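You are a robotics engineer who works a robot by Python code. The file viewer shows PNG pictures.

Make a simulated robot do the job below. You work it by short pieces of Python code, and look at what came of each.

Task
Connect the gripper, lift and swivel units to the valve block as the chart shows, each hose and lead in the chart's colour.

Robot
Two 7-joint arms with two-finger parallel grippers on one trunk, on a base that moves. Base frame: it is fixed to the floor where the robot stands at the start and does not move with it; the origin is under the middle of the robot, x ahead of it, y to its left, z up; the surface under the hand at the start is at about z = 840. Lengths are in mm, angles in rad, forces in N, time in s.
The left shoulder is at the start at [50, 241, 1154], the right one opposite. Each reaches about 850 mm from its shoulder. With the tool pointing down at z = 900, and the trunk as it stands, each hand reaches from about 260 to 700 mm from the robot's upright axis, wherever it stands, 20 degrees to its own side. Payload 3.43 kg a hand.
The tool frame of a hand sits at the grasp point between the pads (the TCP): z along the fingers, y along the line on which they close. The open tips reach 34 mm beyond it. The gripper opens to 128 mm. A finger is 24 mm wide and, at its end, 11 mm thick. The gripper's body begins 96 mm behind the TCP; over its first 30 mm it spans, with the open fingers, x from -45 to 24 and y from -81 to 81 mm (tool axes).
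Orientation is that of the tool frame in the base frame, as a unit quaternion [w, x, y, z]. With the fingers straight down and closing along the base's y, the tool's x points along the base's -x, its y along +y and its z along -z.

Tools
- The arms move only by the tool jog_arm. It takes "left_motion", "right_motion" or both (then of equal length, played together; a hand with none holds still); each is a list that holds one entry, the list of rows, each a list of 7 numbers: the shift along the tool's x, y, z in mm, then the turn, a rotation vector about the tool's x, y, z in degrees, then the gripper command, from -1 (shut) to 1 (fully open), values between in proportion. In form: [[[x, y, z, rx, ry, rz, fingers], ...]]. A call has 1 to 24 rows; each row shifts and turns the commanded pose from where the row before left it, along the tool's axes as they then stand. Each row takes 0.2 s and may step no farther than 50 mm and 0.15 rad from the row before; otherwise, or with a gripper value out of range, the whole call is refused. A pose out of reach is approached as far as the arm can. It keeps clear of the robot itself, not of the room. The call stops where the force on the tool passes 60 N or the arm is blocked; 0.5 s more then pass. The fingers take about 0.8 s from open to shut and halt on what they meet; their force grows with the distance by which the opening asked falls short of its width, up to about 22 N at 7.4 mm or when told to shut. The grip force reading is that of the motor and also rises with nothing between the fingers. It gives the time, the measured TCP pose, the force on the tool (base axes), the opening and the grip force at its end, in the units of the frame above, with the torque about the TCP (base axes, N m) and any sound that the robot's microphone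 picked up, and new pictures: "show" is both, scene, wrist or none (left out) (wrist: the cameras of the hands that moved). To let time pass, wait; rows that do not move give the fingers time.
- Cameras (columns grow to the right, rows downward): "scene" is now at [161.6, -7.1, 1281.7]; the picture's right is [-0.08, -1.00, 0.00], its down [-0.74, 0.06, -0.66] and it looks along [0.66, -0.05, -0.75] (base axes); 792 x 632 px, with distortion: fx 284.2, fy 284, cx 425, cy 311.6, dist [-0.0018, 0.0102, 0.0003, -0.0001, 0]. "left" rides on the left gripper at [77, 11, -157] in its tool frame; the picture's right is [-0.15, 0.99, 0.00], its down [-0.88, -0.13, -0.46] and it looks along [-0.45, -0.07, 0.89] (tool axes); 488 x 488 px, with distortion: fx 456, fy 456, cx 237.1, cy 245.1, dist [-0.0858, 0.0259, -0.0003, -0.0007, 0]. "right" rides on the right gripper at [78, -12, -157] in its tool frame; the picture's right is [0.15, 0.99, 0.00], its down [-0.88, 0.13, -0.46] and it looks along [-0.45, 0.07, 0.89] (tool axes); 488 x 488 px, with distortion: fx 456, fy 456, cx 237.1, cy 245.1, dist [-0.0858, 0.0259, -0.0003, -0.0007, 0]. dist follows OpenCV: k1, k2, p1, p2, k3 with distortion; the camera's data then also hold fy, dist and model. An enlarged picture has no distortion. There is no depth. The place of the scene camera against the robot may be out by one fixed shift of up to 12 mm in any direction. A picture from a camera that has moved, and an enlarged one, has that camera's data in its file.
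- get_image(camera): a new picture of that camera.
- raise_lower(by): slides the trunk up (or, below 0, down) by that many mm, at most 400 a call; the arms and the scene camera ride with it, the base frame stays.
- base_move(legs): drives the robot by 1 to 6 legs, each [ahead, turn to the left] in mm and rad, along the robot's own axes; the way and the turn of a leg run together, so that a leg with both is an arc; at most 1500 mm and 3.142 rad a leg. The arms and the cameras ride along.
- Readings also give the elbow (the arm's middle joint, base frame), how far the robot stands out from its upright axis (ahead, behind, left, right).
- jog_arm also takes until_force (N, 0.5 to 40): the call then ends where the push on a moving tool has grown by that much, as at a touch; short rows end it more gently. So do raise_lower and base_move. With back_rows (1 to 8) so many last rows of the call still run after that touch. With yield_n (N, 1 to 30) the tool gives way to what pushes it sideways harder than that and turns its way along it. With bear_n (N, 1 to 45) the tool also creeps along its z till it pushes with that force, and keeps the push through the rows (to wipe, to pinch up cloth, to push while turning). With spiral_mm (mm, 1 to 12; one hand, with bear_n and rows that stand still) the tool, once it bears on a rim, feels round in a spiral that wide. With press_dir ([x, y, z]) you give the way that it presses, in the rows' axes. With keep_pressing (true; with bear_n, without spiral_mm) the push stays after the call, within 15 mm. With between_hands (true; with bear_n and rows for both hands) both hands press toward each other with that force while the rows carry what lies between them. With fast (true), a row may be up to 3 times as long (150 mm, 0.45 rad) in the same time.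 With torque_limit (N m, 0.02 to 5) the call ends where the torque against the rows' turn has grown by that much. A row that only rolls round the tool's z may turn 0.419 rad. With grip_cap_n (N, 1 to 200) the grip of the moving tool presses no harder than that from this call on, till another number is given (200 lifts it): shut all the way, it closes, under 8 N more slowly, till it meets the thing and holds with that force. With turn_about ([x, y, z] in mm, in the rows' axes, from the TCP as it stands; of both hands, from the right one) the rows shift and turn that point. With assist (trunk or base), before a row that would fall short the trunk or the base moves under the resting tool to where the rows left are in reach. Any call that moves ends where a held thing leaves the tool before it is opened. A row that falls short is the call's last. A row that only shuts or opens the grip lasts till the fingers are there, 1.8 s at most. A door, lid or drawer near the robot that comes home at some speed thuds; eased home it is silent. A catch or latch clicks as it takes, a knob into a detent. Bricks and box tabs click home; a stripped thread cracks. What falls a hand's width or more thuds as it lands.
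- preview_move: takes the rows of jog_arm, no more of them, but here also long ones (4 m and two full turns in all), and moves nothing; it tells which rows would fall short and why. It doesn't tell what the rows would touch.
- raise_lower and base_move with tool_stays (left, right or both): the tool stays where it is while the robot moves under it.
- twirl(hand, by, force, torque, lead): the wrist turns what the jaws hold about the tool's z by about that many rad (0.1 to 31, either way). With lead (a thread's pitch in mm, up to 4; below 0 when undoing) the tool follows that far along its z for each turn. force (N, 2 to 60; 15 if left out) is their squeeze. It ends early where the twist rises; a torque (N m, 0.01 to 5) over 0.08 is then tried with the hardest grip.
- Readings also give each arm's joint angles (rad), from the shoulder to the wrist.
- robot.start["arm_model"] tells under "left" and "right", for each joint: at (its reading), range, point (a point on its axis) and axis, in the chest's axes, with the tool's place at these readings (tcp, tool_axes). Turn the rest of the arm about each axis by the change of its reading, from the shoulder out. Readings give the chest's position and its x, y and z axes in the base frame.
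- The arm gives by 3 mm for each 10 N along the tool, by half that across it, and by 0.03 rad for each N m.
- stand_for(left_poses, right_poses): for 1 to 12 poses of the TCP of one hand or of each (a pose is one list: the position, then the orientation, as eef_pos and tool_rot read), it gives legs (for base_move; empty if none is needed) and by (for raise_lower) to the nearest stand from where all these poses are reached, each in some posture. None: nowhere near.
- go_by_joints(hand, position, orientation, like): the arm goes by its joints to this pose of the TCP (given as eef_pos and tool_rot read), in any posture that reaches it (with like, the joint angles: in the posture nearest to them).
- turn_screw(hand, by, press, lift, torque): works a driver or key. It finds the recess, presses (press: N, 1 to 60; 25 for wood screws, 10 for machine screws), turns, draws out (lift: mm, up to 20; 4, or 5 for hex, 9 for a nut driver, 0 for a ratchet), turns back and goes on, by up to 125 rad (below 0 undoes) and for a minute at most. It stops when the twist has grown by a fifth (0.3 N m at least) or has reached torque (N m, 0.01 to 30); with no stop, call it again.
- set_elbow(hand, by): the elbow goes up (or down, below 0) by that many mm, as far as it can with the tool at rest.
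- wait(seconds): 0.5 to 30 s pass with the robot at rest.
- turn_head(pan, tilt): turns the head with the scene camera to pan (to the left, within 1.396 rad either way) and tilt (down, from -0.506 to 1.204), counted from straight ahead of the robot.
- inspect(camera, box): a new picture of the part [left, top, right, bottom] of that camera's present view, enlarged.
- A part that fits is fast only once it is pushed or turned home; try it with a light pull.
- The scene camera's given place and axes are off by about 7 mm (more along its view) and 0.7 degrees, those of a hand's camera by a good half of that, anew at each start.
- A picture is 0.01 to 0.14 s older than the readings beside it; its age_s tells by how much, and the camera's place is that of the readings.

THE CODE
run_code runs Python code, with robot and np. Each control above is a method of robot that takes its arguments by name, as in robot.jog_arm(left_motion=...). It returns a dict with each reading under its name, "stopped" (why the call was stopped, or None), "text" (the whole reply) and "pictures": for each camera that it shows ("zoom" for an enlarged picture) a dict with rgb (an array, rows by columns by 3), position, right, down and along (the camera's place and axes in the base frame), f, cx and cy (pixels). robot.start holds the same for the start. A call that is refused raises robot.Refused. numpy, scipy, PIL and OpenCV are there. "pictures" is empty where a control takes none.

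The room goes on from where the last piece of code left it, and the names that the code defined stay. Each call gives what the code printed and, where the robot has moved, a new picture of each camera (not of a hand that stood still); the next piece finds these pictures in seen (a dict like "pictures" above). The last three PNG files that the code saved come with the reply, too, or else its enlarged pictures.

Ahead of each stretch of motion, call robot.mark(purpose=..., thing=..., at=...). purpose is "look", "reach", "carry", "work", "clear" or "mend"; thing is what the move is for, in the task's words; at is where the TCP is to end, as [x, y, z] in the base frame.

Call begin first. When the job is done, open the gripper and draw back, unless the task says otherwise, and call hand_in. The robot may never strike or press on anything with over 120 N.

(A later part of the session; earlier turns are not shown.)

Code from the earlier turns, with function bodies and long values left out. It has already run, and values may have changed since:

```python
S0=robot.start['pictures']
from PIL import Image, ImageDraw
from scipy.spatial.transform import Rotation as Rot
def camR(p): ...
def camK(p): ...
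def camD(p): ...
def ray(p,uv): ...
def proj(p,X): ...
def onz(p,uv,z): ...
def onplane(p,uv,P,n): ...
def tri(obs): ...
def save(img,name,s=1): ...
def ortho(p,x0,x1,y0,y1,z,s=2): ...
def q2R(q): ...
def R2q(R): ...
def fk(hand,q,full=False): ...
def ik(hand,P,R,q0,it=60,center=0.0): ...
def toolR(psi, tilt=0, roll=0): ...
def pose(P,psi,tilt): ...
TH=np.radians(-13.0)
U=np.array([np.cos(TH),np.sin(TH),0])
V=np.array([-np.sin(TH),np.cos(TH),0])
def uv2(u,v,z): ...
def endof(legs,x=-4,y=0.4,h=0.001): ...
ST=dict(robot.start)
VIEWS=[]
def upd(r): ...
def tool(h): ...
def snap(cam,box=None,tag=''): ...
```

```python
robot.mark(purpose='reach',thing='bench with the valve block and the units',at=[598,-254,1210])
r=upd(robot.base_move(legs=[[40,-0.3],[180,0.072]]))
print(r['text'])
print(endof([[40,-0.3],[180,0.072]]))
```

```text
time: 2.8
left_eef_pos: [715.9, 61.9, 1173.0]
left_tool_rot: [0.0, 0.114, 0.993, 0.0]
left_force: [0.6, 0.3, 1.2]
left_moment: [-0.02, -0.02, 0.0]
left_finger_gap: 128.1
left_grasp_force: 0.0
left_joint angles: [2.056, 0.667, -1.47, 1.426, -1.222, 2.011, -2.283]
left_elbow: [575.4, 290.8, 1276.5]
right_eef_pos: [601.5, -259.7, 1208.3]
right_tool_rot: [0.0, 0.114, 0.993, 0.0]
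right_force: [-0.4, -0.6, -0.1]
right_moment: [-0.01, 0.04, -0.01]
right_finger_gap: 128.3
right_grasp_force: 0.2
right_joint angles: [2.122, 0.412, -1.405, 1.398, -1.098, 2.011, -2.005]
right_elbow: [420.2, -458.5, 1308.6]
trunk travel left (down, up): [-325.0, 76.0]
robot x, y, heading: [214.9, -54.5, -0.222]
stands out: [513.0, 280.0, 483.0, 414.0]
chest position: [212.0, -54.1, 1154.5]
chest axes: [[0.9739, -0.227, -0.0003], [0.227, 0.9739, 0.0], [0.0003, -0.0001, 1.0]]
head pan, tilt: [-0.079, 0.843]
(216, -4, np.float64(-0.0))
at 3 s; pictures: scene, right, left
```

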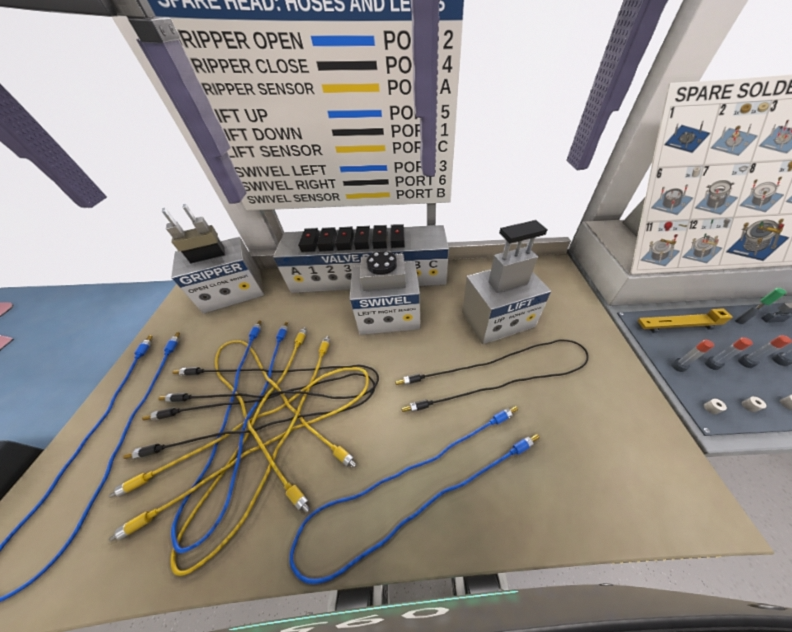

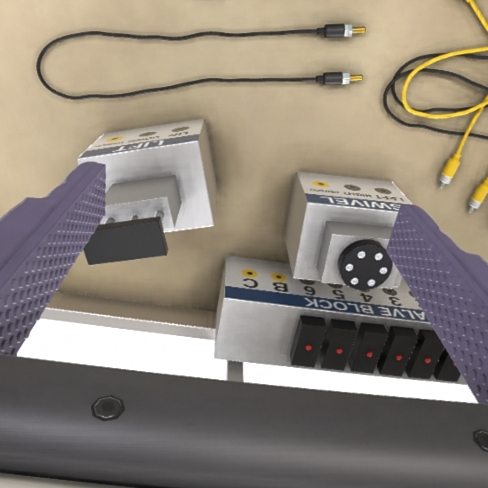

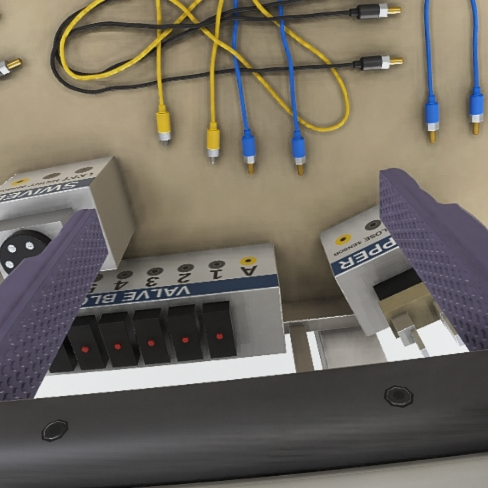

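```python
p4=snap('scene',[165,225,297,330],'s1');p5=snap('scene',[280,225,460,350],'s1');p6=snap('scene',[440,250,572,355],'s1')
print(p4['id'])
```

```text
4
at 3 s; pictures: 047_zoom.png, 048_zoom.png, 049_zoom.png
```

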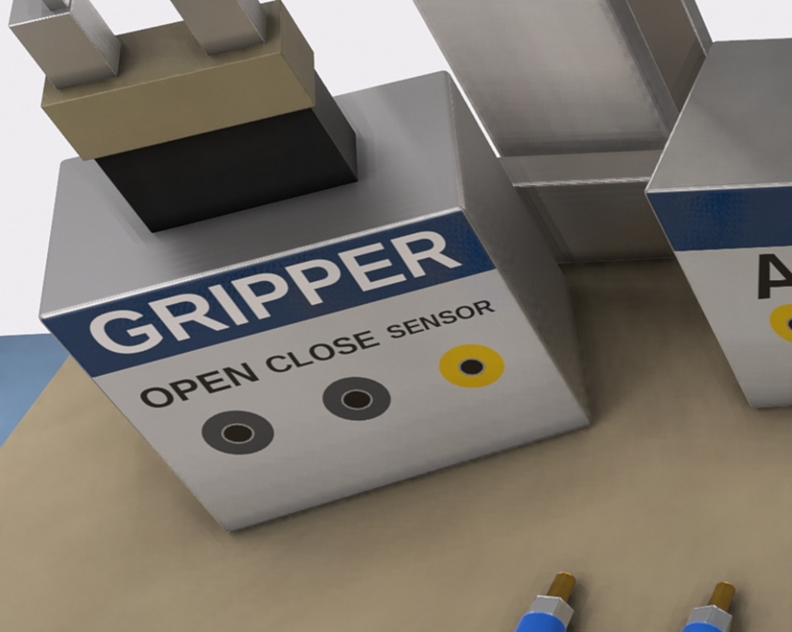

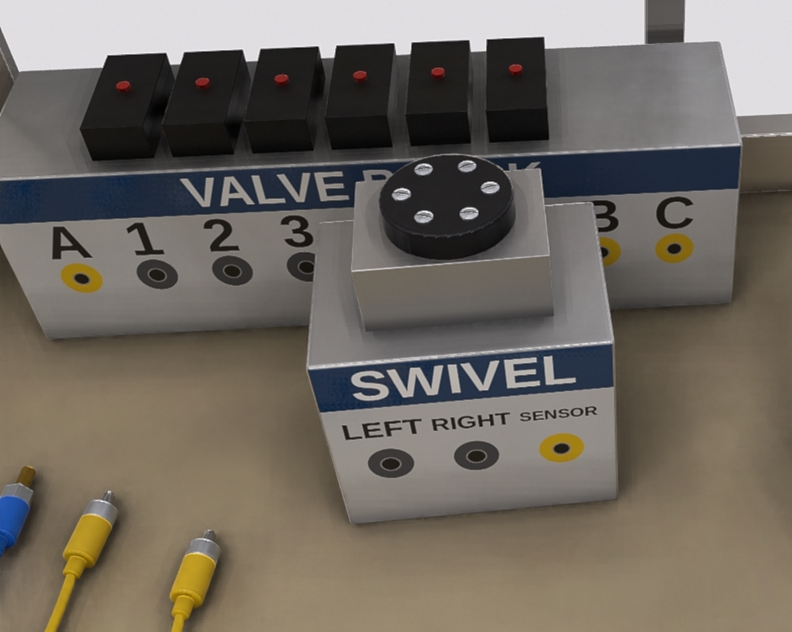

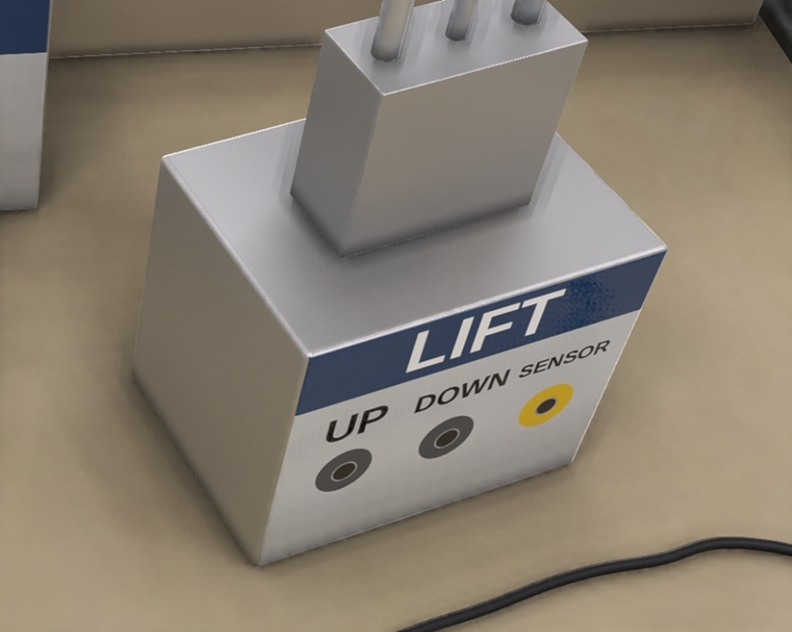

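```python
p7=snap('right',[215,150,415,350],'s1');p8=snap('right',[70,70,230,230],'s1');p9=snap('left',[90,160,290,360],'s1')
```

```text
at 3 s; pictures: 050_zoom.png, 051_zoom.png, 052_zoom.png
```

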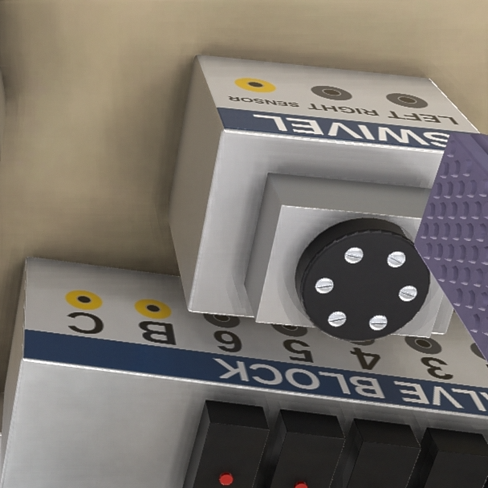

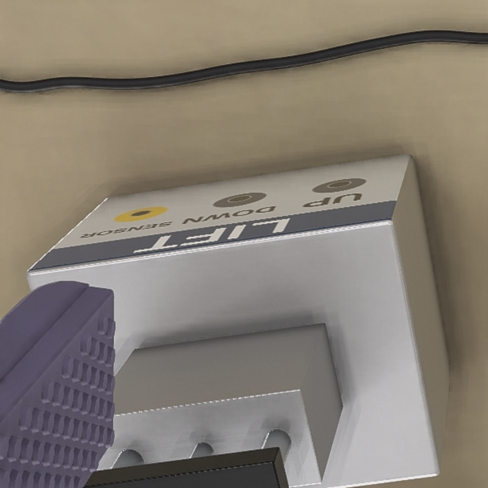

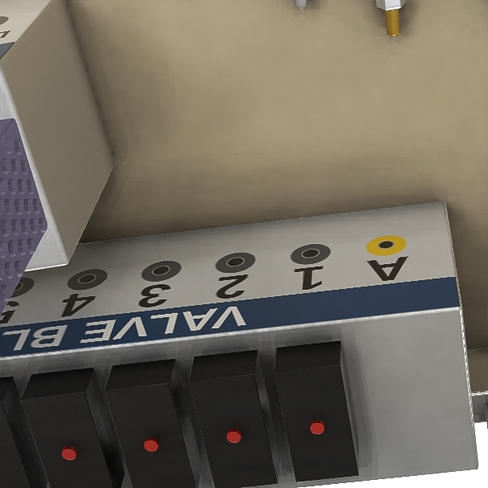

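```python
p10=snap('left',[290,170,410,290],'s1');p11=snap('left',[0,120,140,260],'s1')
def montage(ims,name,cols=3):
    h=max(i.shape[0] for i in ims);w=max(i.shape[1] for i in ims);rows=(len(ims)+cols-1)//cols
    M=np.zeros((rows*h,min(cols,len(ims))*w,3),np.uint8)
    for k,i in enumerate(ims): M[k//cols*h:k//cols*h+i.shape[0],k%cols*w:k%cols*w+i.shape[1]]=i
    save(M,name)
save(VIEWS[0]['rgb'],'v0.png');save(p10['rgb'],'v10.png');save(p11['rgb'],'v11.png')
```

```text
at 3 s; pictures: v0.png, v10.png, v11.png
```

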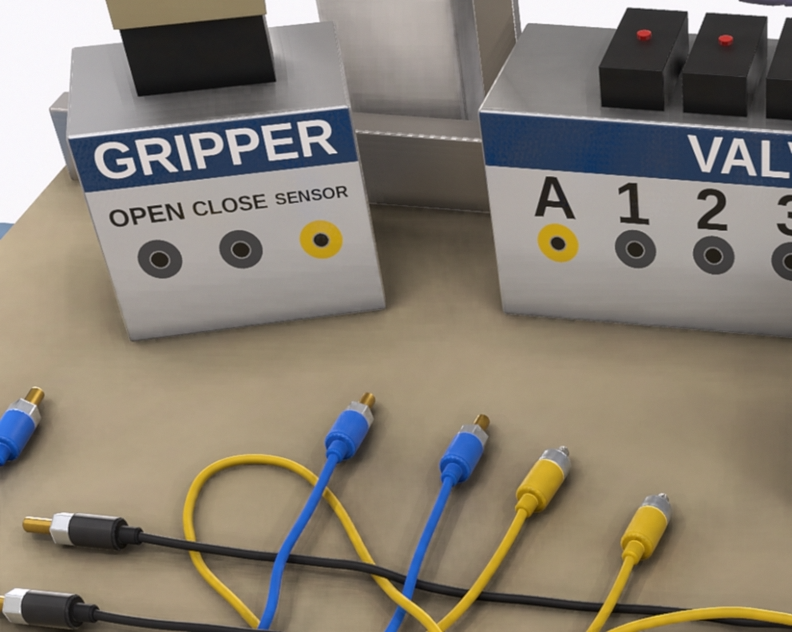

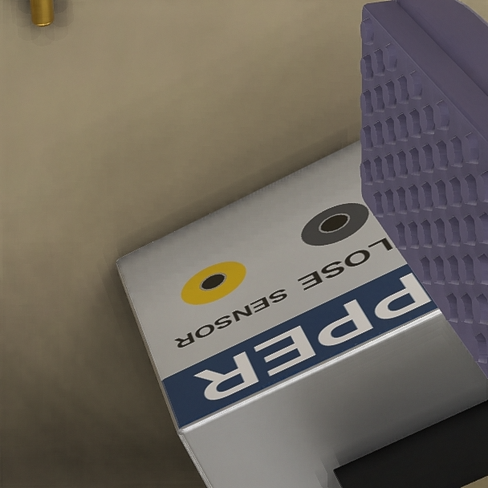

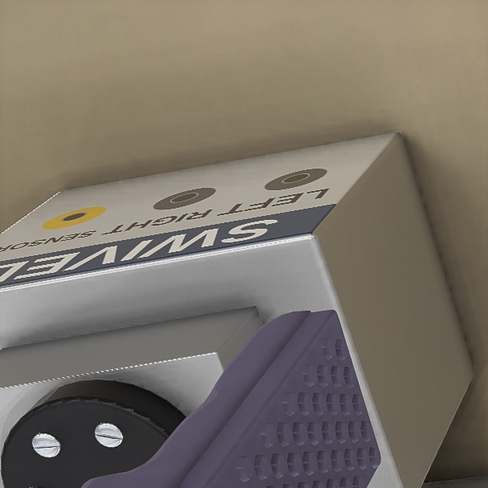

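```python
from scipy.optimize import least_squares
from scipy import ndimage as ndi
CAL={c:np.zeros(6) for c in('scene','left','right')}
def cor(p,cal=None):
    c=CAL[p['cam']] if cal is None else cal
    R=camR(p);u,_,vt=np.linalg.svd(R);R=u@vt
    q=dict(p);q['position']=np.array(p['position'])+R.T@c[:3]
    R2=Rot.from_rotvec(np.radians(c[3:])).as_matrix()@R
    q['right'],q['down'],q['along']=R2;return q
NAMES={'V':['A','1','2','3','4','5','6','B','C'],'G':['GO','GC','GS'],'S':['SL','SR','SS'],'L':['LU','LD','LS']}
UN={'V':np.array([851.,-118,-13]),'G':np.array([885.,165,8]),'S':np.array([714.,-134,-10]),'L':np.array([640.,-355,3])}
GEO=dict(zt=840.,zp=876.,pitch=36.,pitchV=36.)
def unit_of(nm): return [k for k in NAMES if nm in NAMES[k]][0]
def port(nm,un=None,geo=None):
    geo=geo or GEO;k=unit_of(nm);x,y,a=(UN[k] if un is None else un);a=np.radians(a)
    n=np.array([np.cos(a),np.sin(a),0]);t=np.array([-np.sin(a),np.cos(a),0]);N=NAMES[k]
    return np.array([x,y,geo['zp']])+t*((len(N)-1)/2-N.index(nm))*(geo['pitchV'] if k=='V' else geo['pitch']),n
def ringfit(p,uv,n,X,r0=9.3,dbg=None):
    # refine a port's centre in picture p (corrected), starting at pixel uv
    t=np.array([-n[1],n[0],0]);z=np.array([0,0,1.])
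    C=onplane(p,uv,X,n);g=p['rgb'].astype(np.float32)
    ch=g[...,2]  # blue: low on yellow and on dark rings, high on the face
    for it in range(2):
        ang=np.radians(np.arange(0,360,4));rr=np.arange(r0-2.5,r0+2.5,0.1)
        D=np.cos(ang)[:,None]*t+np.sin(ang)[:,None]*z
        P=C+rr[None,:,None]*D[:,None,:]
        w=proj(p,P.reshape(-1,3)).reshape(len(ang),len(rr),2)
        v=ndi.map_coordinates(ch,[w[...,1],w[...,0]],order=1,cval=np.nan)
        d=ndi.gaussian_filter1d(v,2.5,axis=1,order=1);ok=~np.isnan(d).any(1);d=np.nan_to_num(d)
        k=d.argmax(1);s=d.max(1);ok&=(k>2)&(k<len(rr)-3)&(s>0.25*np.percentile(s,80))
        pts=np.c_[np.cos(ang),np.sin(ang)][ok]*rr[k[ok],None]
        if len(pts)<15: return None
        f=least_squares(lambda x:np.r_[np.hypot(*(pts-x[:2]).T)-x[2],(x[2]-r0)*1.0],[0,0,r0],loss='cauchy',f_scale=0.15)
        C=C+f.x[0]*t+f.x[1]*z
    inl=(np.abs(f.fun[:-1])<0.3).sum()
    return proj(p,C),f.x[2],inl
CL={0:dict(GO=(160,259),GC=(241,249),GS=(321,240),A=(558,243),**{'1':(635,249),'2':(713,255)}),
1:dict(SL=(267,470),SR=(358,476),SS=(450,482),C=(598,324),**{'1':(35,279),'2':(113,285),'3':(192,291)}),
2:dict(C=(59,143),LU=(346,402),LD=(438,393),LS=(530,385)),
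3:dict(SS=(261,140),SR=(337,162),SL=(411,183)),
4:dict(GO=(238,432),GC=(356,399),GS=(471,366)),
5:dict(A=(82,278),C=(674,248),SL=(391,463),SR=(476,456),SS=(561,448),**{'1':(157,274),'2':(232,271)}),
6:dict(LU=(343,470),LD=(446,437),LS=(546,405)),
7:dict(SS=(255,85),SR=(332,93),SL=(407,100),C=(84,299),B=(152,308)),
8:dict(LS=(140,214),LD=(240,200),LU=(339,185)),
9:dict(A=(386,245),**{'1':(310,253),'2':(235,262),'3':(161,270),'4':(87,279)}),
10:dict(GS=(213,282),GC=(335,223)),
11:dict(SS=(75,217),SR=(184,198),SL=(295,180))}
EP={k:0 for k in UN}  # epoch of each unit's pose
UNE={(k,0):UN[k].copy() for k in UN}
OBS=[]
for vid,d in CL.items():
    for nm,uv in d.items():
        X,n=port(nm);f=ringfit(cor(VIEWS[vid]),uv,n,X)
        print(vid,nm,uv,f[0],round(f[1],2),f[2],end=' | ')
        OBS.append((vid,nm,0,f[0]))
    print()
```

```text
0 GO (160, 259) [159.622 258.874] 9.45 90 | 0 GC (241, 249) [240.567 249.   ] 9.41 90 | 0 GS (321, 240) [320.741 239.163] 9.4 90 | 0 A (558, 243) [557.532 242.613] 9.48 90 | 0 1 (635, 249) [635.023 248.758] 9.53 90 | 0 2 (713, 255) [713.236 254.959] 9.53 90 | 
1 SL (267, 470) [267.111 469.817] 9.5 90 | 1 SR (358, 476) [357.804 475.607] 9.47 90 | 1 SS (450, 482) [449.752 481.427] 9.49 90 | 1 C (598, 324) [598.305 323.325] 9.52 90 | 1 1 (35, 279) [ 35.167 278.758] 9.53 90 | 1 2 (113, 285) [113.306 284.951] 9.53 90 | 1 3 (192, 291) [191.869 291.167] 9.54 90 | 
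2 C (59, 143) [ 58.588 142.779] 9.51 90 | 2 LU (346, 402) [345.308 401.593] 9.61 90 | 2 LD (438, 393) [437.878 392.962] 9.54 90 | 2 LS (530, 385) [529.894 384.412] 9.54 90 | 
3 SS (261, 140) [260.428 140.448] 9.63 90 | 3 SR (337, 162) [336.594 161.648] 9.64 89 | 3 SL (411, 183) [411.009 182.356] 9.67 87 | 
4 GO (238, 432) [237.731 432.338] 9.5 90 | 4 GC (356, 399) [356.511 398.523] 9.43 90 | 4 GS (471, 366) [471.541 365.778] 9.43 90 | 
5 A (82, 278) [ 81.369 277.813] 9.42 90 | 5 C (674, 248) [673.908 247.984] 9.49 90 | 5 SL (391, 463) [390.63  463.033] 9.49 90 | 5 SR (476, 456) [476.141 455.23 ] 9.46 90 | 5 SS (561, 448) [561.189 447.537] 9.45 90 | 5 1 (157, 274) [156.931 274.033] 9.5 90 | 5 2 (232, 271) [232.058 270.236] 9.52 90 | 
6 LU (343, 470) [343.119 469.923] 9.72 90 | 6 LD (446, 437) [445.645 436.911] 9.64 90 | 6 LS (546, 405) [545.315 404.897] 9.67 90 | 
7 SS (255, 85) [254.588  84.561] 9.79 67 | 7 SR (332, 93) [330.98   92.451] 9.72 72 | 7 SL (407, 100) [406.459 100.207] 9.81 59 | 7 C (84, 299) [ 83.356 299.469] 9.74 83 | 7 B (152, 308) [152.46  308.386] 9.75 86 | 
8 LS (140, 214) [140.385 213.787] 10.63 59 | 8 LD (240, 200) [239.348 199.467] 10.53 72 | 8 LU (339, 185) [338.858 185.067] 10.73 63 | 
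9 A (386, 245) [385.832 245.072] 9.47 84 | 9 1 (310, 253) [310.149 253.582] 9.55 80 | 9 2 (235, 262) [234.925 262.163] 9.57 81 | 9 3 (161, 270) [160.843 270.675] 9.63 82 | 9 4 (87, 279) [ 86.976 278.928] 9.65 82 | 
10 GS (213, 282) [212.844 282.468] 9.36 90 | 10 GC (335, 223) [334.221 223.795] 9.34 90 | 
11 SS (75, 217) [ 73.731 217.597] 9.78 32 | 11 SR (184, 198) [183.884 198.145] 9.6 41 | 11 SL (295, 180) [295.606 178.854] 9.6 34 |
at 3 s; pictures: none, as the robot has not moved
```

```python
CP={0:dict(G_FLb=(133,340),G_FRb=(386,308),V_FLb=(505,314),G_FLt=(66,137),G_FRt=(350,109),V_FLt=(480,111),r1=(644,35),r2=(725,40)),
1:dict(S_FLb=(207,544),S_FRb=(497,562),V_FRb=(651,404),S_FLt=(211,332),S_FRt=(534,349),V_FRt=(699,198),r1=(44,65),r2=(125,70),r3=(208,75),r4=(291,80),r5=(375,86),r6=(460,92),S_s1=(364,146),S_s2=(411,148),S_s3=(433,168),S_s4=(410,186),S_s5=(362,184),S_s6=(341,163)),
2:dict(L_FLb=(258,487),L_FRb=(546,458),L_FLt=(335,270),L_FRt=(658,242),L_BLt=(238,132),V_FRb=(111,223)),
3:dict(S_FRb=(228,82),S_FLb=(459,146),S_FRt=(185,211),S_FLt=(457,282),V_FRb=(32,232)),
4:dict(G_FLb=(230,532),G_FRb=(590,425),G_FLt=(41,317),G_FRt=(462,208),V_FLb=(755,407),V_FLt=(646,191)),
5:dict(V_FLb=(53,338),V_FRb=(731,302),V_FRt=(742,143),S_FLb=(352,523),S_FRb=(618,498),S_FLt=(308,369),S_FRt=(612,343),r1=(123,86),r2=(202,82),r3=(281,79),r4=(360,75),r5=(437,72),r6=(515,69),S_s1=(423,169),S_s2=(467,166),S_s3=(489,188),S_s4=(470,213),S_s5=(423,216),S_s6=(401,194)),
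6:dict(L_FLb=(260,566),L_FRb=(571,462),L_FLt=(308,356),L_FRt=(666,249),L_BLt=(164,157),V_FRb=(37,208)),
7:dict(S_FRb=(198,54),S_FRt=(222,128),V_FRb=(26,257),V_FRt=(24,359),r6=(226,479),S_s2=(338,319),S_s1=(378,322),S_s6=(408,293),S_s5=(397,259),S_s4=(353,255),S_s3=(323,285)),
8:dict(L_FLb=(411,154),L_FRb=(106,198),L_FLt=(391,221),L_FRt=(27,273),L_BLt=(439,474)),
9:dict(V_FLb=(445,201),V_FLt=(460,307),r1=(317,428),r2=(234,437),r3=(151,445),r4=(69,454)),
10:dict(G_FRb=(117,261),G_FRt=(180,431)),
11:dict(S_FLb=(398,132),S_FLt=(313,236),S_FRb=(63,190),S_s5=(109,435),S_s4=(45,444))}
POBS=[(v,k,np.array(uv,float)-0.4) for v,d in CP.items() for k,uv in d.items()]
PTS={}
def fproj(p,X):
    if 'dist' in p: return proj(p,X)
    c=camR(p)@(X-p['position']);return np.array([p['cx']+p['f']*c[0]/c[2],p['cy']+p['f']*c[1]/c[2]])
EXTRA=[]  # extra residual functions f(cal,une,geo,pts)
def gkey(p): return (p['cam'],p['tag'])
GN={}
def ba(verbose=True):
    global CAL
    for k in {k for _,k,_ in POBS}:
        if k not in PTS: PTS[k]=tri([(cor(VIEWS[v]),uv) for v,kk,uv in POBS if kk==k])[0]
    cams=list(CAL);uk=list(UNE);gk=list(GEO);pk=list(PTS)
    vids=sorted({o[0] for o in OBS}|{o[0] for o in POBS});grp=sorted({gkey(VIEWS[v]) for v in vids})
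    x0=np.r_[np.concatenate([CAL[c] for c in cams]),np.concatenate([UNE[k] for k in uk]),[GEO[k] for k in gk],np.concatenate([PTS[k] for k in pk]),np.concatenate([GN.get(g,np.zeros(6)) for g in grp])]
    def un(x):
        i=0;cal={c:x[i+6*j:i+6*j+6] for j,c in enumerate(cams)};i+=18
        une={k:x[i+3*j:i+3*j+3] for j,k in enumerate(uk)};i+=3*len(uk)
        geo={k:x[i+j] for j,k in enumerate(gk)};i+=len(gk)
        pts={k:x[i+3*j:i+3*j+3] for j,k in enumerate(pk)};i+=3*len(pk)
        gn={g:x[i+6*j:i+6*j+6] for j,g in enumerate(grp)}
        return cal,une,geo,pts,gn
    def res(x,det=False):
        cal,une,geo,pts,gn=un(x);R=[];lab=[]
        cv={v:cor(VIEWS[v],cal[VIEWS[v]['cam']]+gn[gkey(VIEWS[v])]) for v in vids}
        for v,nm,ep,uv in OBS:
            X,_=port(nm,une[(unit_of(nm),ep)],geo);p=cv[v]
            e=(fproj(p,X)-uv)*np.linalg.norm(X-p['position'])/p['f'];R.append(e/0.15);lab.append((v,nm,e))
        for v,k,uv in POBS:
            p=cv[v];X=pts[k];e=(fproj(p,X)-uv)*np.linalg.norm(X-p['position'])/p['f'];R.append(e/0.5);lab.append((v,k,e))
        for k in pk:
            if k.endswith('b'): R.append([(pts[k][2]-geo['zt'])/0.6])
        for c in cams: R.append(cal[c]/(np.array([7,7,9,.5,.5,.5]) if c=='scene' else np.array([2.5,2.5,3.5,.3,.3,.3])))
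        for g in grp: R.append(gn[g]/(np.array([.5,.5,.5,.08,.08,.08]) if g[0]=='scene' else np.array([.3,.3,.3,.07,.07,.07])))
        R.append([(geo['pitch']-36)/0.5,(geo['pitchV']-36)/0.5])
        for f in EXTRA: R.append(f(cal,une,geo,pts))
        return lab if det else np.concatenate(R)
    f=least_squares(res,x0,loss='soft_l1',f_scale=2.0,x_scale='jac',max_nfev=25)
    cal,une,geo,pts,gn=un(f.x);CAL.update(cal);UNE.update(une);GEO.update(geo);PTS.update(pts);GN.update(gn)
    for k in UN: UN[k]=UNE[(k,EP[k])]
    if verbose:
        sd=np.sqrt(np.diag(np.linalg.pinv(f.jac.T@f.jac)));sc_,su,sg,_,_=un(sd)
        print('cost',f.cost,len(f.fun))
        for c in cams: print(c,cal[c],sc_[c])
        for k in uk: print(k,une[k],su[k])
        print({k:(round(geo[k],2),round(sg[k],2)) for k in gk})
        print('big:',[(v,k,np.round(e,1).tolist()) for v,k,e in res(f.x,True) if np.linalg.norm(e)>(0.4 if '_' not in k and k[0]!='r' else 1.0)])
import time;t0=time.time();ba();print(time.time()-t0)
for k in sorted(PTS): print(k,PTS[k].round(1),end='; ')
print(GN)
```

```text
cost 47.98437378836263 354
scene [ 7.893  0.433 -3.692 -0.186 -0.136 -0.447] [1.961 2.031 2.669 0.083 0.115 0.123]
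left [ 2.032 -1.887 -4.655  0.04   0.105  0.16 ] [2.276 2.033 2.856 0.138 0.143 0.145]
right [-2.132  0.136  2.792  0.046  0.324 -0.469] [1.834 1.803 2.719 0.125 0.129 0.142]
('V', 0) [ 844.32  -126.835  -13.818] [2.545 2.255 0.155]
('G', 0) [886.279 156.333   8.541] [2.922 2.671 0.224]
('S', 0) [ 709.102 -143.045  -11.343] [2.26  2.061 0.173]
('L', 0) [ 628.607 -361.201    2.837] [2.028 1.897 0.178]
{'zt': (np.float64(842.55), np.float64(3.14)), 'zp': (np.float64(881.25), np.float64(3.06)), 'pitch': (np.float64(35.98), np.float64(0.11)), 'pitchV': (np.float64(35.96), np.float64(0.11))}
big: [(1, 'S_FRb', [-1.3, 0.4]), (5, 'V_FLb', [-1.8, 0.4]), (9, 'V_FLb', [-1.2, 0.5]), (11, 'S_FRb', [-1.0, 0.5])]
16.93530249595642
G_FLb [877.8 213.9 842.7]; G_FLt [881.2 216.2 939. ]; G_FRb [895.5  98.1 842.4]; G_FRt [896.8  98.3 939.3]; L_BLt [ 713.8 -297.4  941.5]; L_FLb [ 625.8 -302.9  842.6]; L_FLt [ 626.5 -302.1  940.6]; L_FRb [ 631.9 -420.2  842.4]; L_FRt [ 632.5 -419.8  940.3]; S_FLb [720.8 -85.4 842.6]; S_FLt [721.7 -85.  940.1]; S_FRb [ 697.7 -200.5  842.8]; S_FRt [ 697.5 -200.9  941.3]; S_s1 [ 769.1 -146.2  986. ]; S_s2 [ 765.6 -162.9  986.3]; S_s3 [ 749.9 -168.4  985.7]; S_s4 [ 737.  -157.3  986. ]; S_s5 [ 740.5 -140.3  986. ]; S_s6 [ 756.1 -135.1  986.4]; V_FLb [886.5  40.9 841.8]; V_FLt [886.6  41.5 940.3]; V_FRb [ 803.1 -296.1  842.8]; V_FRt [ 803.5 -295.3  941.2]; r1 [909.2 -31.6 960.3]; r2 [900.8 -66.4 960.4]; r3 [ 891.6 -101.3  960.7]; r4 [ 883.2 -136.3  960.8]; r5 [ 874.7 -171.   960.6]; r6 [ 866.4 -206.1  960.3]; {('left', 's1'): array([ 0.027, -0.025, -0.029,  0.002,  0.006,  0.008]), ('right', 's0'): array([-0.086,  0.003, -0.026,  0.018,  0.078, -0.034]), ('right', 's1'): array([ 0.057, -0.001,  0.045, -0.015, -0.057,  0.013]), ('scene', 's0'): array([ 0.021,  0.096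,  0.179, -0.007,  0.001, -0.009]), ('scene', 's1'): array([ 0.015, -0.094, -0.191,  0.002, -0.004, -0.002])}
at 3 s; pictures: none, as the robot has not moved
```

```python
def overlay(p,segs=(),pts=(),col=(255,0,0),s=1,img=None):
    im=Image.fromarray(p['rgb'] if img is None else img)
    if s!=1 and img is None: im=im.resize((int(im.width*s),int(im.height*s)),Image.BICUBIC)
    d=ImageDraw.Draw(im)
    for a,b in segs:
        w=(proj(p,np.linspace(a,b,8))+0.5)*s-0.5;d.line([tuple(x) for x in w],fill=col)
    for X in pts:
        w=(proj(p,X)+0.5)*s-0.5;d.line([(w[0]-5,w[1]),(w[0]+5,w[1])],fill=col);d.line([(w[0],w[1]-5),(w[0],w[1]+5)],fill=col)
    return np.array(im)
def finger_segs(h,gap=None):
    P,R=tool(h);g=(ST[h+'_finger_gap'] if gap is None else gap)/2;S=[]
    for s in(1,-1):
        c=[(12,s*g,-60),(12,s*g,34),(-12,s*g,34),(-12,s*g,-60)]
        S+=[(c[i],c[i+1]) for i in range(3)]+[((12,s*g,34),(12,s*(g+11),34)),((12,s*(g+11),34),(12,s*(g+11),20))]
    return [(P+R@np.array(a),P+R@np.array(b)) for a,b in S]
FV={}
FV['lp']=snap('left',[360,150,480,270],'s1');FV['lm']=snap('left',[10,190,130,310],'s1')
FV['rp']=snap('right',[368,185,488,305],'s1');FV['rm']=snap('right',[10,145,130,265],'s1')
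montage([overlay(cor(FV[k]),finger_segs(FV[k]['cam']),s=1.5) for k in('lm','lp','rm','rp')],'f.png',2)
```

```text
at 3 s; pictures: f.png
```

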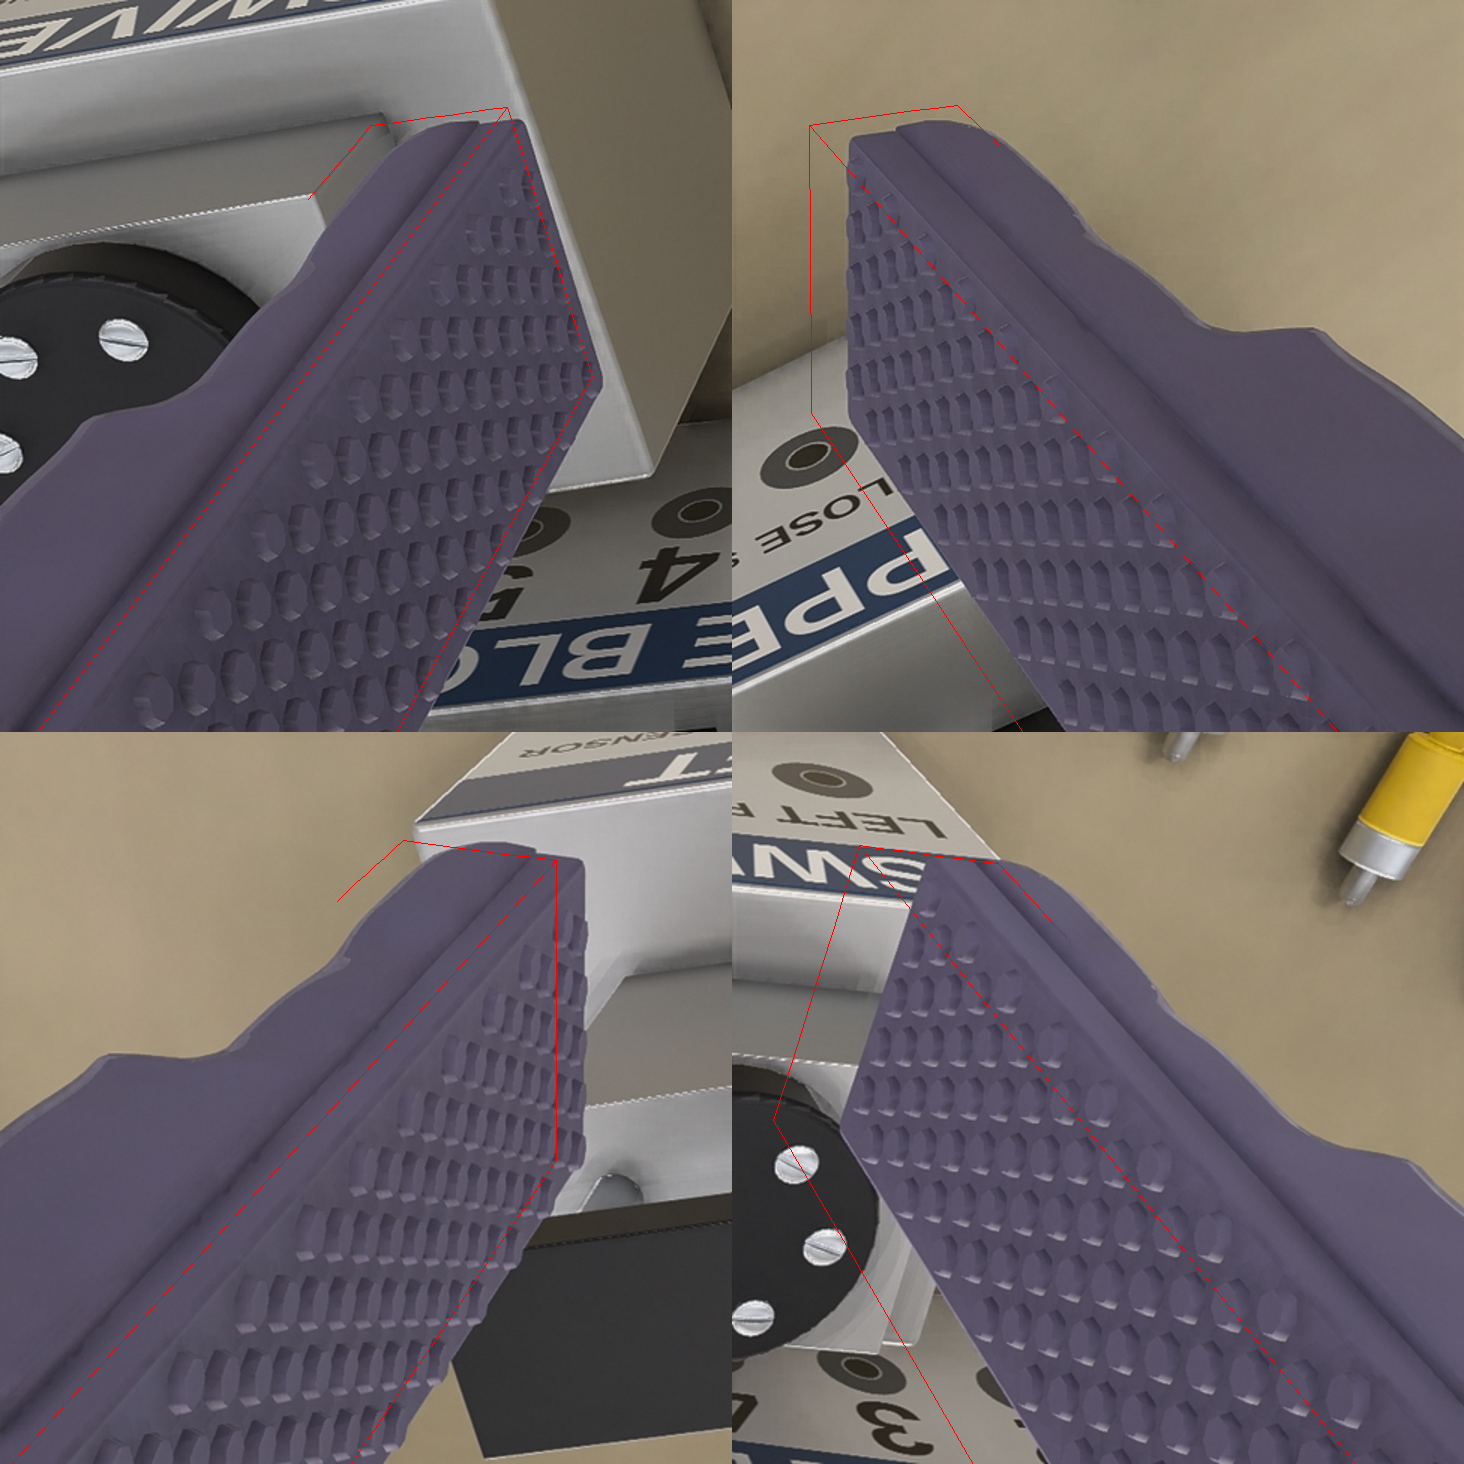

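```python
FOBS=[]
for k,s,c in [('lm',-1,[(523,120),(603,387)]),('lp',1,[(117,137),(117,411)]),('rm',-1,[(584,129),(585,436)]),('rp',1,[(197,127),(108,393)])]:
    for sx,uv in zip((1,-1),c): FOBS.append((FV[k]['id'],sx,s,ST[FV[k]['cam']+'_finger_gap'],(np.array(uv)+0.5)/1.5-0.5))
GEO.update(fw=11.5,fb=0.6,fz=33.7)
def fres(cal,une,geo,pts):
    R=[]
    for v,sx,sy,gap,uv in FOBS:
        p=cor(VIEWS[v],cal[VIEWS[v]['cam']]);P,Rt=p['T']
        X=P+Rt@np.array([sx*geo['fw'],sy*(gap/2+geo['fb']),geo['fz']])
        R+=list((fproj(p,X)-uv)*np.linalg.norm(X-p['position'])/p['f']/0.3)
    return np.r_[R,(geo['fw']-11.5)/0.7,(geo['fb']-0.6)/0.6,(geo['fz']-33.7)/0.6]
EXTRA[:]=[fres]
ba();print(fres(CAL,UNE,GEO,PTS)*0.3)
for k in FV:
    p=FV[k];P,R=p['T'];print(k,R.T@(p['position']-P),Rot.from_matrix(camR(p)@R).as_rotvec(degrees=True))
for v in (3,7,9):
    p=VIEWS[v];P,R=p['T'];print(v,R.T@(p['position']-P),Rot.from_matrix(camR(p)@R).as_rotvec(degrees=True))
```

```text
cost 58.97929598468569 373
scene [10.901  1.587 -1.598 -0.191 -0.082 -0.426] [0.889 1.035 1.599 0.081 0.086 0.085]
left [ 0.006 -2.396 -2.809  0.026  0.098  0.151] [0.535 0.588 1.619 0.135 0.129 0.087]
right [-6.125 -0.299  5.501  0.003  0.22  -0.465] [0.476 0.516 1.577 0.111 0.112 0.087]
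('V', 0) [ 844.33  -129.17   -13.816] [1.091 0.642 0.096]
('G', 0) [886.222 154.06    8.57 ] [1.253 0.825 0.189]
('S', 0) [ 709.109 -145.509  -11.323] [0.902 0.567 0.12 ]
('L', 0) [ 628.77  -363.628    2.883] [0.879 0.786 0.134]
{'zt': (np.float64(840.38), np.float64(1.86)), 'zp': (np.float64(879.03), np.float64(1.77)), 'pitch': (np.float64(35.97), np.float64(0.08)), 'pitchV': (np.float64(35.96), np.float64(0.08)), 'fw': (np.float64(11.63), np.float64(0.15)), 'fb': (np.float64(0.48), np.float64(0.49)), 'fz': (np.float64(33.59), np.float64(0.59))}
big: [(1, 'S_FRb', [-1.4, 0.4]), (5, 'V_FLb', [-1.8, 0.4]), (5, 'S_FRb', [-0.9, 0.4]), (9, 'V_FLb', [-1.2, 0.5]), (11, 'S_FRb', [-0.9, 0.5])]
[-0.252 -0.004 -0.099 -0.289  0.199 -0.234  0.207  0.462  0.204  0.462  0.023 -0.414 -0.266 -0.146 -0.185  0.199  0.057 -0.061 -0.056]
lp [  77.514   11.02  -156.3  ] [ 20.131  23.177 -96.28 ]
lm [  77.514   11.02  -156.3  ] [ 20.131  23.177 -96.28 ]
rp [  79.317  -11.679 -157.4  ] [ 22.409  19.346 -80.021]
rm [  79.317  -11.679 -157.4  ] [ 22.409  19.346 -80.021]
3 [  77.   -11.6 -156.8] [ 22.473  19.15  -79.938]
7 [  79.317  -11.679 -157.4  ] [ 22.409  19.346 -80.021]
9 [  77.514   11.02  -156.3  ] [ 20.131  23.177 -96.28 ]
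at 3 s; pictures: none, as the robot has not moved
```

```python
def rel(a,b):
    Ra=camR(a);return Ra@(np.array(b['position'])-a['position']),Rot.from_matrix(camR(b)@Ra.T).as_rotvec(degrees=True)
now={c:list(robot.get_image(camera=c)['pictures'].values())[0] for c in('scene','left','right')}
for nm,S in(('start',S0),('seen',seen),('now',now)):
    try: print(nm,rel(S['scene'],S['left']),rel(S['scene'],S['right']),S['left']['position'],S['right']['position'],S['scene']['position'])
    except Exception as e: print(nm,e)
print(r['pictures']['scene']['position'])
r=upd(robot.wait(seconds=0.5));print(r['text'])
now={c:list(robot.get_image(camera=c)['pictures'].values())[0] for c in('scene','left','right')}
for h in('left','right'):
    P,R=tool(h);print(h,now[h]['position'],R.T@(now[h]['position']-P))
print(now['scene']['position'])
```

```text
start (array([-261.424, -186.151,   99.674]), array([  3.406,  22.35 , 175.462])) (array([ 102.194, -202.371,   66.186]), array([  11.025,  -21.421, -167.703])) [ 386.7  237.5 1331. ] [ 348.2 -124.2 1366.8] [ 161.6   -7.1 1281.7]
seen (array([-261.497, -185.791,  101.509]), array([  3.239,  22.339, 175.375])) (array([ 102.405, -201.128,   66.445]), array([  10.765,  -21.262, -167.747])) [ 642.9   90.2 1329.3] [ 521.6 -253.1 1365.7] [ 367.2  -96.7 1281.7]
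now (array([-261.497, -185.791,  101.509]), array([  3.239,  22.339, 175.375])) (array([ 102.405, -201.128,   66.445]), array([  10.765,  -21.262, -167.747])) [ 642.9   90.2 1329.3] [ 521.6 -253.1 1365.7] [ 367.2  -96.7 1281.7]
[ 367.2  -96.7 1281.7]
time: 3.3
left_eef_pos: [716.1, 62.0, 1173.3]
left_tool_rot: [0.0, 0.113, 0.994, 0.0]
left_force: [-0.7, 0.6, -0.7]
left_mean force: [0.15, 0.14, -0.38]
left_moment: [0.02, 0.01, 0.0]
left_finger_gap: 128.1
left_grasp_force: 0.1
left_joint angles: [2.058, 0.667, -1.47, 1.426, -1.222, 2.011, -2.283]
left_elbow: [575.4, 290.8, 1276.5]
right_eef_pos: [601.7, -259.8, 1208.4]
right_tool_rot: [0.0, 0.114, 0.993, 0.0]
right_force: [-0.4, -0.3, 0.1]
right_mean force: [-0.34, 0.07, 0.3]
right_moment: [0.0, -0.05, -0.01]
right_finger_gap: 128.3
right_grasp_force: 0.0
right_joint angles: [2.122, 0.414, -1.405, 1.398, -1.098, 2.011, -2.005]
right_elbow: [422.6, -460.1, 1305.9]
trunk travel left (down, up): [-325.0, 76.0]
robot x, y, heading: [208.8, -52.5, -0.227]
stands out: [513.0, 280.0, 483.0, 414.0]
chest position: [212.2, -54.1, 1154.5]
chest axes: [[0.9739, -0.2269, 0.0], [0.2269, 0.9739, 0.0], [0.0, 0.0, 1.0]]
head pan, tilt: [-0.079, 0.843]
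left [ 643.1   90.3 1329.5] [  77.49    11.192 -156.2  ]
right [ 521.8 -253.2 1365.9] [  79.317  -11.679 -157.5  ]
[ 367.4  -96.8 1281.7]
at 3 s; pictures: scene
```

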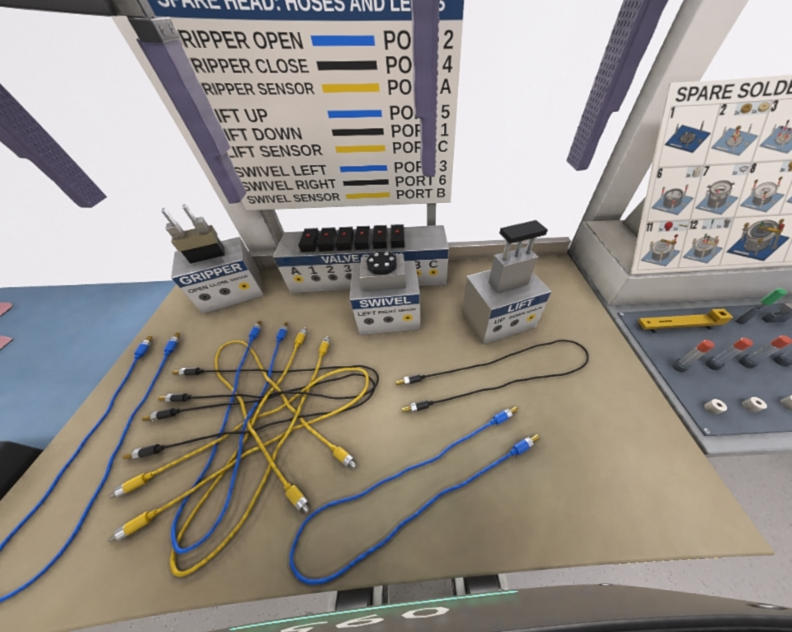

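```python
from scipy.interpolate import BSpline
MIR=np.diag([1,-1,1.])
MOUNT_R={}
def orth(R):
    u,_,vt=np.linalg.svd(R);return u@vt
_s=[]
for p,Rt in [(S0['left'],q2R(robot.start['left_tool_rot'])),(VIEWS[9],VIEWS[9]['T'][1])]: _s.append(orth(camR(p))@Rt)
for p,Rt in [(S0['right'],q2R(robot.start['right_tool_rot'])),(VIEWS[7],VIEWS[7]['T'][1])]: _s.append(np.diag([-1,1,1.])@orth(camR(p))@Rt@MIR)
MOUNT_R['left']=orth(np.mean(_s,0));MOUNT_R['right']=np.diag([-1,1,1.])@MOUNT_R['left']@MIR
MOUNT_P={'left':np.array([77.45,11.45,-157.]),'right':np.array([77.55,-11.55,-157.])}
print(MOUNT_R['left'],[np.degrees(Rot.from_matrix(s@MOUNT_R['left'].T).as_rotvec()) for s in _s])
def fuse(h,T,p):
    P1,R1=T;R2=orth(camR(p)).T@MOUNT_R[h]
    R=orth(R1+R2);P2=np.array(p['position'])-R@MOUNT_P[h]
    return 0.55*P1+0.45*P2,R
def refit_view(p):
    h=p['cam']
    if h=='scene' or 'raw' in p: return
    p['raw']=(p['T'],np.array(p['position']),camR(p));P,R=fuse(h,p['T'],p);p['T']=(P,R)
    p['position']=P+R@MOUNT_P[h];p['right'],p['down'],p['along']=MOUNT_R[h]@R.T
for p in VIEWS: refit_view(p)
_snap=snap
TAG=[1]
def snap(cam,box=None,tag=None):
    p=_snap(cam,box,tag or 's%d'%TAG[0]);p['gap']=ST.get(cam+'_finger_gap');refit_view(p);return p
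LOG=[]
CUR={}
def refresh(h):
    p=list(robot.get_image(camera=h)['pictures'].values())[0];CUR[h]=fuse(h,tool(h),p);return CUR[h]
def ang_of(R):
    e=Rot.from_matrix(R@np.array([[-1,0,0],[0,1,0],[0,0,-1.]])).as_euler('ZXY',degrees=True);return np.array([e[0],-e[2],e[1]])
PSI={'left':-13.,'right':-13.}
def state(h):
    P,R=CUR[h];a=ang_of(R);a[0]+=360*round((PSI[h]-a[0])/360);return np.r_[P,a]
def gcmd(mm): return float(np.clip(mm/64-1,-1,1))
GRIP={'left':128.,'right':128.}
def curve(h,wps,vmax=44,wmax=7.5,n=None,ease=2.0,start=None):
    C=np.array([state(h) if start is None else start]+[np.r_[w,np.zeros(6-len(w))] for w in wps],float);k=min(2,len(C)-1)
    t=np.r_[np.zeros(k),np.linspace(0,1,len(C)-k+1),np.ones(k)]
    X=BSpline(t,C,k)(np.linspace(0,1,400));d=np.diff(X,axis=0)
    m=np.maximum(np.linalg.norm(d[:,:3],axis=1)/vmax,np.linalg.norm(d[:,3:],axis=1)/wmax)+1e-9;s=np.r_[0,np.cumsum(m)]
    N=n or 1
    while True:
        w=np.minimum(1,np.minimum(np.arange(1,N+1),np.arange(N,0,-1))/ease)
        if n or w.sum()>=s[-1] or N>=48: break
        N+=1
    u=np.cumsum(w)/w.sum()*s[-1]
    return np.array([[np.interp(x,s,X[:,j]) for j in range(6)] for x in u])
def to_rows(h,X,g=None,g_by=0.6,g_from=0.0):
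    P,R=CUR[h];rows=[];N=len(X);g0=GRIP[h];g1=g0 if g is None else g
    for i,x in enumerate(X):
        R2=toolR(*x[3:]);f=np.clip(((i+1)/N-g_from)/max(g_by-g_from,1e-6),0,1)
        rows.append([float(v) for v in np.r_[R.T@(x[:3]-P),Rot.from_matrix(R.T@R2).as_rotvec(degrees=True)]]+[gcmd(g0+(g1-g0)*f)]);P,R=x[:3],R2
    return rows
def brief(r,h):
    print(h,'t',r['time'],'stop:',r['stopped'],'state',state(h).round(1),'F',r[h+'_force'],r.get(h+'_mean force',''),'gap',r[h+'_finger_gap'],r[h+'_grasp_force'],'q',np.round(r[h+'_joint angles'],2),'chest z',r['chest position'][2])
    known=('left_','right_','time','trunk travel','robot x','stands out','chest','head pan')
    ex=[l for l in r['text'].split('\n') if not l.startswith(known)]
    if ex: print('   ',ex)
def jog(hrows,quiet=False,**kw):
    r=upd(robot.jog_arm(**{h+'_motion':[rw] for h,rw in hrows.items()},**kw));TAG[0]+=1
    for h,rw in hrows.items():
        GRIP[h]=(rw[-1][6]+1)*64;refresh(h)
        LOG.append((h,dict(ST),CUR[h],rw))
        if not quiet: brief(r,h)
    return r
def prev(h,wps,g=None,**kw):
    X=curve(h,wps,**kw);r=robot.preview_move(**{h+'_motion':[to_rows(h,X,g)[:24]]});print(len(X),'rows:',r['text']);return r
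def go(h,wps,g=None,g_by=0.6,g_from=0.0,vmax=44,wmax=7.5,n=None,ease=2.0,**kw):
    X=curve(h,wps,vmax,wmax,n,ease)
    for i in range(0,len(X),24):
        Xi=X[i:i+24];PSI[h]=state(h)[3];rows=to_rows(h,Xi,g,g_by,g_from);PSI[h]=Xi[-1][3]
        r=jog({h:rows},**kw)
        if r['stopped']: break
    return r
for h in('left','right'): refresh(h);print(state(h))
import inspect as _i
src=None
def unit_axes(k):
    a=np.radians(UN[k][2]);return np.array([np.cos(a),np.sin(a),0]),np.array([-np.sin(a),np.cos(a),0])
nS,tS=unit_axes('S');SC=np.r_[UN['S'][:2],0]+nS*44;print(SC)
wp=[np.r_[740,-100,1110,55,0],np.r_[SC[:2],1090,78.7,0],np.r_[SC[:2],1010,78.7,0]]
prev('left',wp,104)
prev('left',wp+[np.r_[SC[:2],914,78.7,0]],104)
```

```text
[[-0.146  0.989 -0.   ]
 [-0.881 -0.13  -0.456]
 [-0.451 -0.066  0.89 ]] [array([-0.107, -0.11 , -0.071]), array([ 0.008, -0.08 ,  0.031]), array([ 0.015,  0.189, -0.004]), array([0.083, 0.   , 0.043])]
[ 716.075   61.902 1172.946  -12.995    0.014    0.024]
[ 600.966 -259.672 1208.652  -13.12     0.04     0.024]
[ 752.252 -154.148    0.   ]
15 rows: every row is in reach
17 rows: every row is in reach
at 3 s; pictures: scene
```

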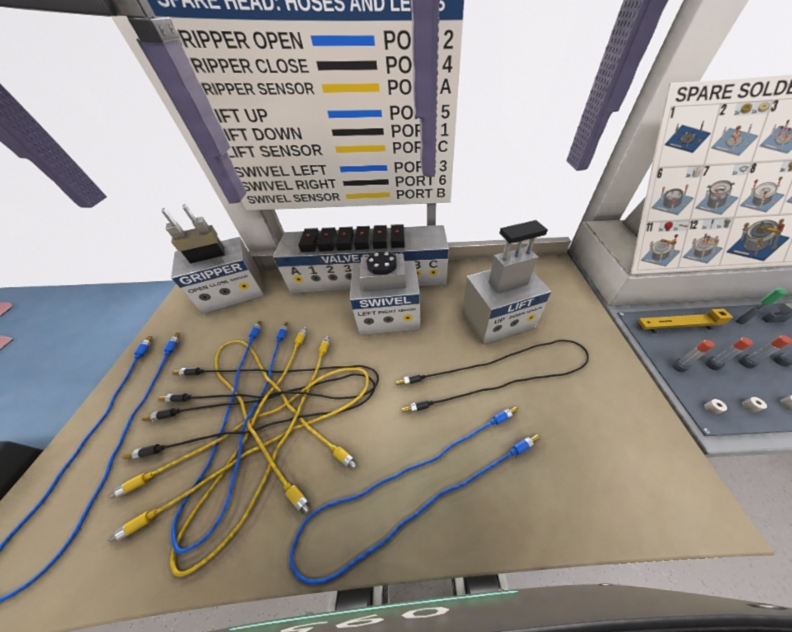

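```python
s0=dict(S0['scene']);s0['cam']='scene';s1=snap('scene')
print('chart corners',tri([(cor(s0),(531,168)),(cor(s1),(451,203))]),tri([(cor(s0),(365,157)),(cor(s1),(243,209))]))
print('lift top',tri([(cor(s0),(597,175)),(cor(s1),(535,220))]))
robot.mark(purpose='reach',thing='swivel unit',at=[752,-154,914])
r=go('left',wp,104)
pA=snap('left')
def box_segs(k,d=88,w=120,h=98,zt=None):
    n,t=unit_axes(k);O=np.r_[UN[k][:2],GEO['zt']];z=np.array([0,0,h])
    c=[O+t*w/2,O-t*w/2,O-t*w/2+n*d,O+t*w/2+n*d]
    return [(c[i],c[(i+1)%4]) for i in range(4)]+[(c[i]+z,c[(i+1)%4]+z) for i in range(4)]+[(c[i],c[i]+z) for i in range(4)]
def all_segs(): return box_segs('S')+box_segs('G')+box_segs('L')+box_segs('V',w=348)
def all_ports(): return [port(nm)[0] for k in NAMES for nm in NAMES[k]]
save(overlay(cor(pA),box_segs('S')+finger_segs('left'),[port(n)[0] for n in NAMES['V']]+[PTS['r%d'%i] for i in range(1,7)],s=2),'a.png')
```

```text
chart corners (array([ 870.963, -333.725,  995.261]), [7.0, 7.0]) (array([976.995,  74.239, 996.736]), [1.7, 1.7])
lift top (array([ 691.547, -393.829, 1047.088]), [1.2, 1.2])
left t 6.6 stop: None state [ 752.5 -155.  1008.2   78.6    0.2   -0.1] F [-0.1, 0.2, -0.4]  gap 104.1 0.1 q [ 1.93  0.06 -1.92  1.02 -1.1   1.5  -0.66] chest z 1155.1
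    ["left joints allow a turn about the tool's z of: [2.269, -3.84]"]
at 7 s; pictures: scene, left, a.png
```

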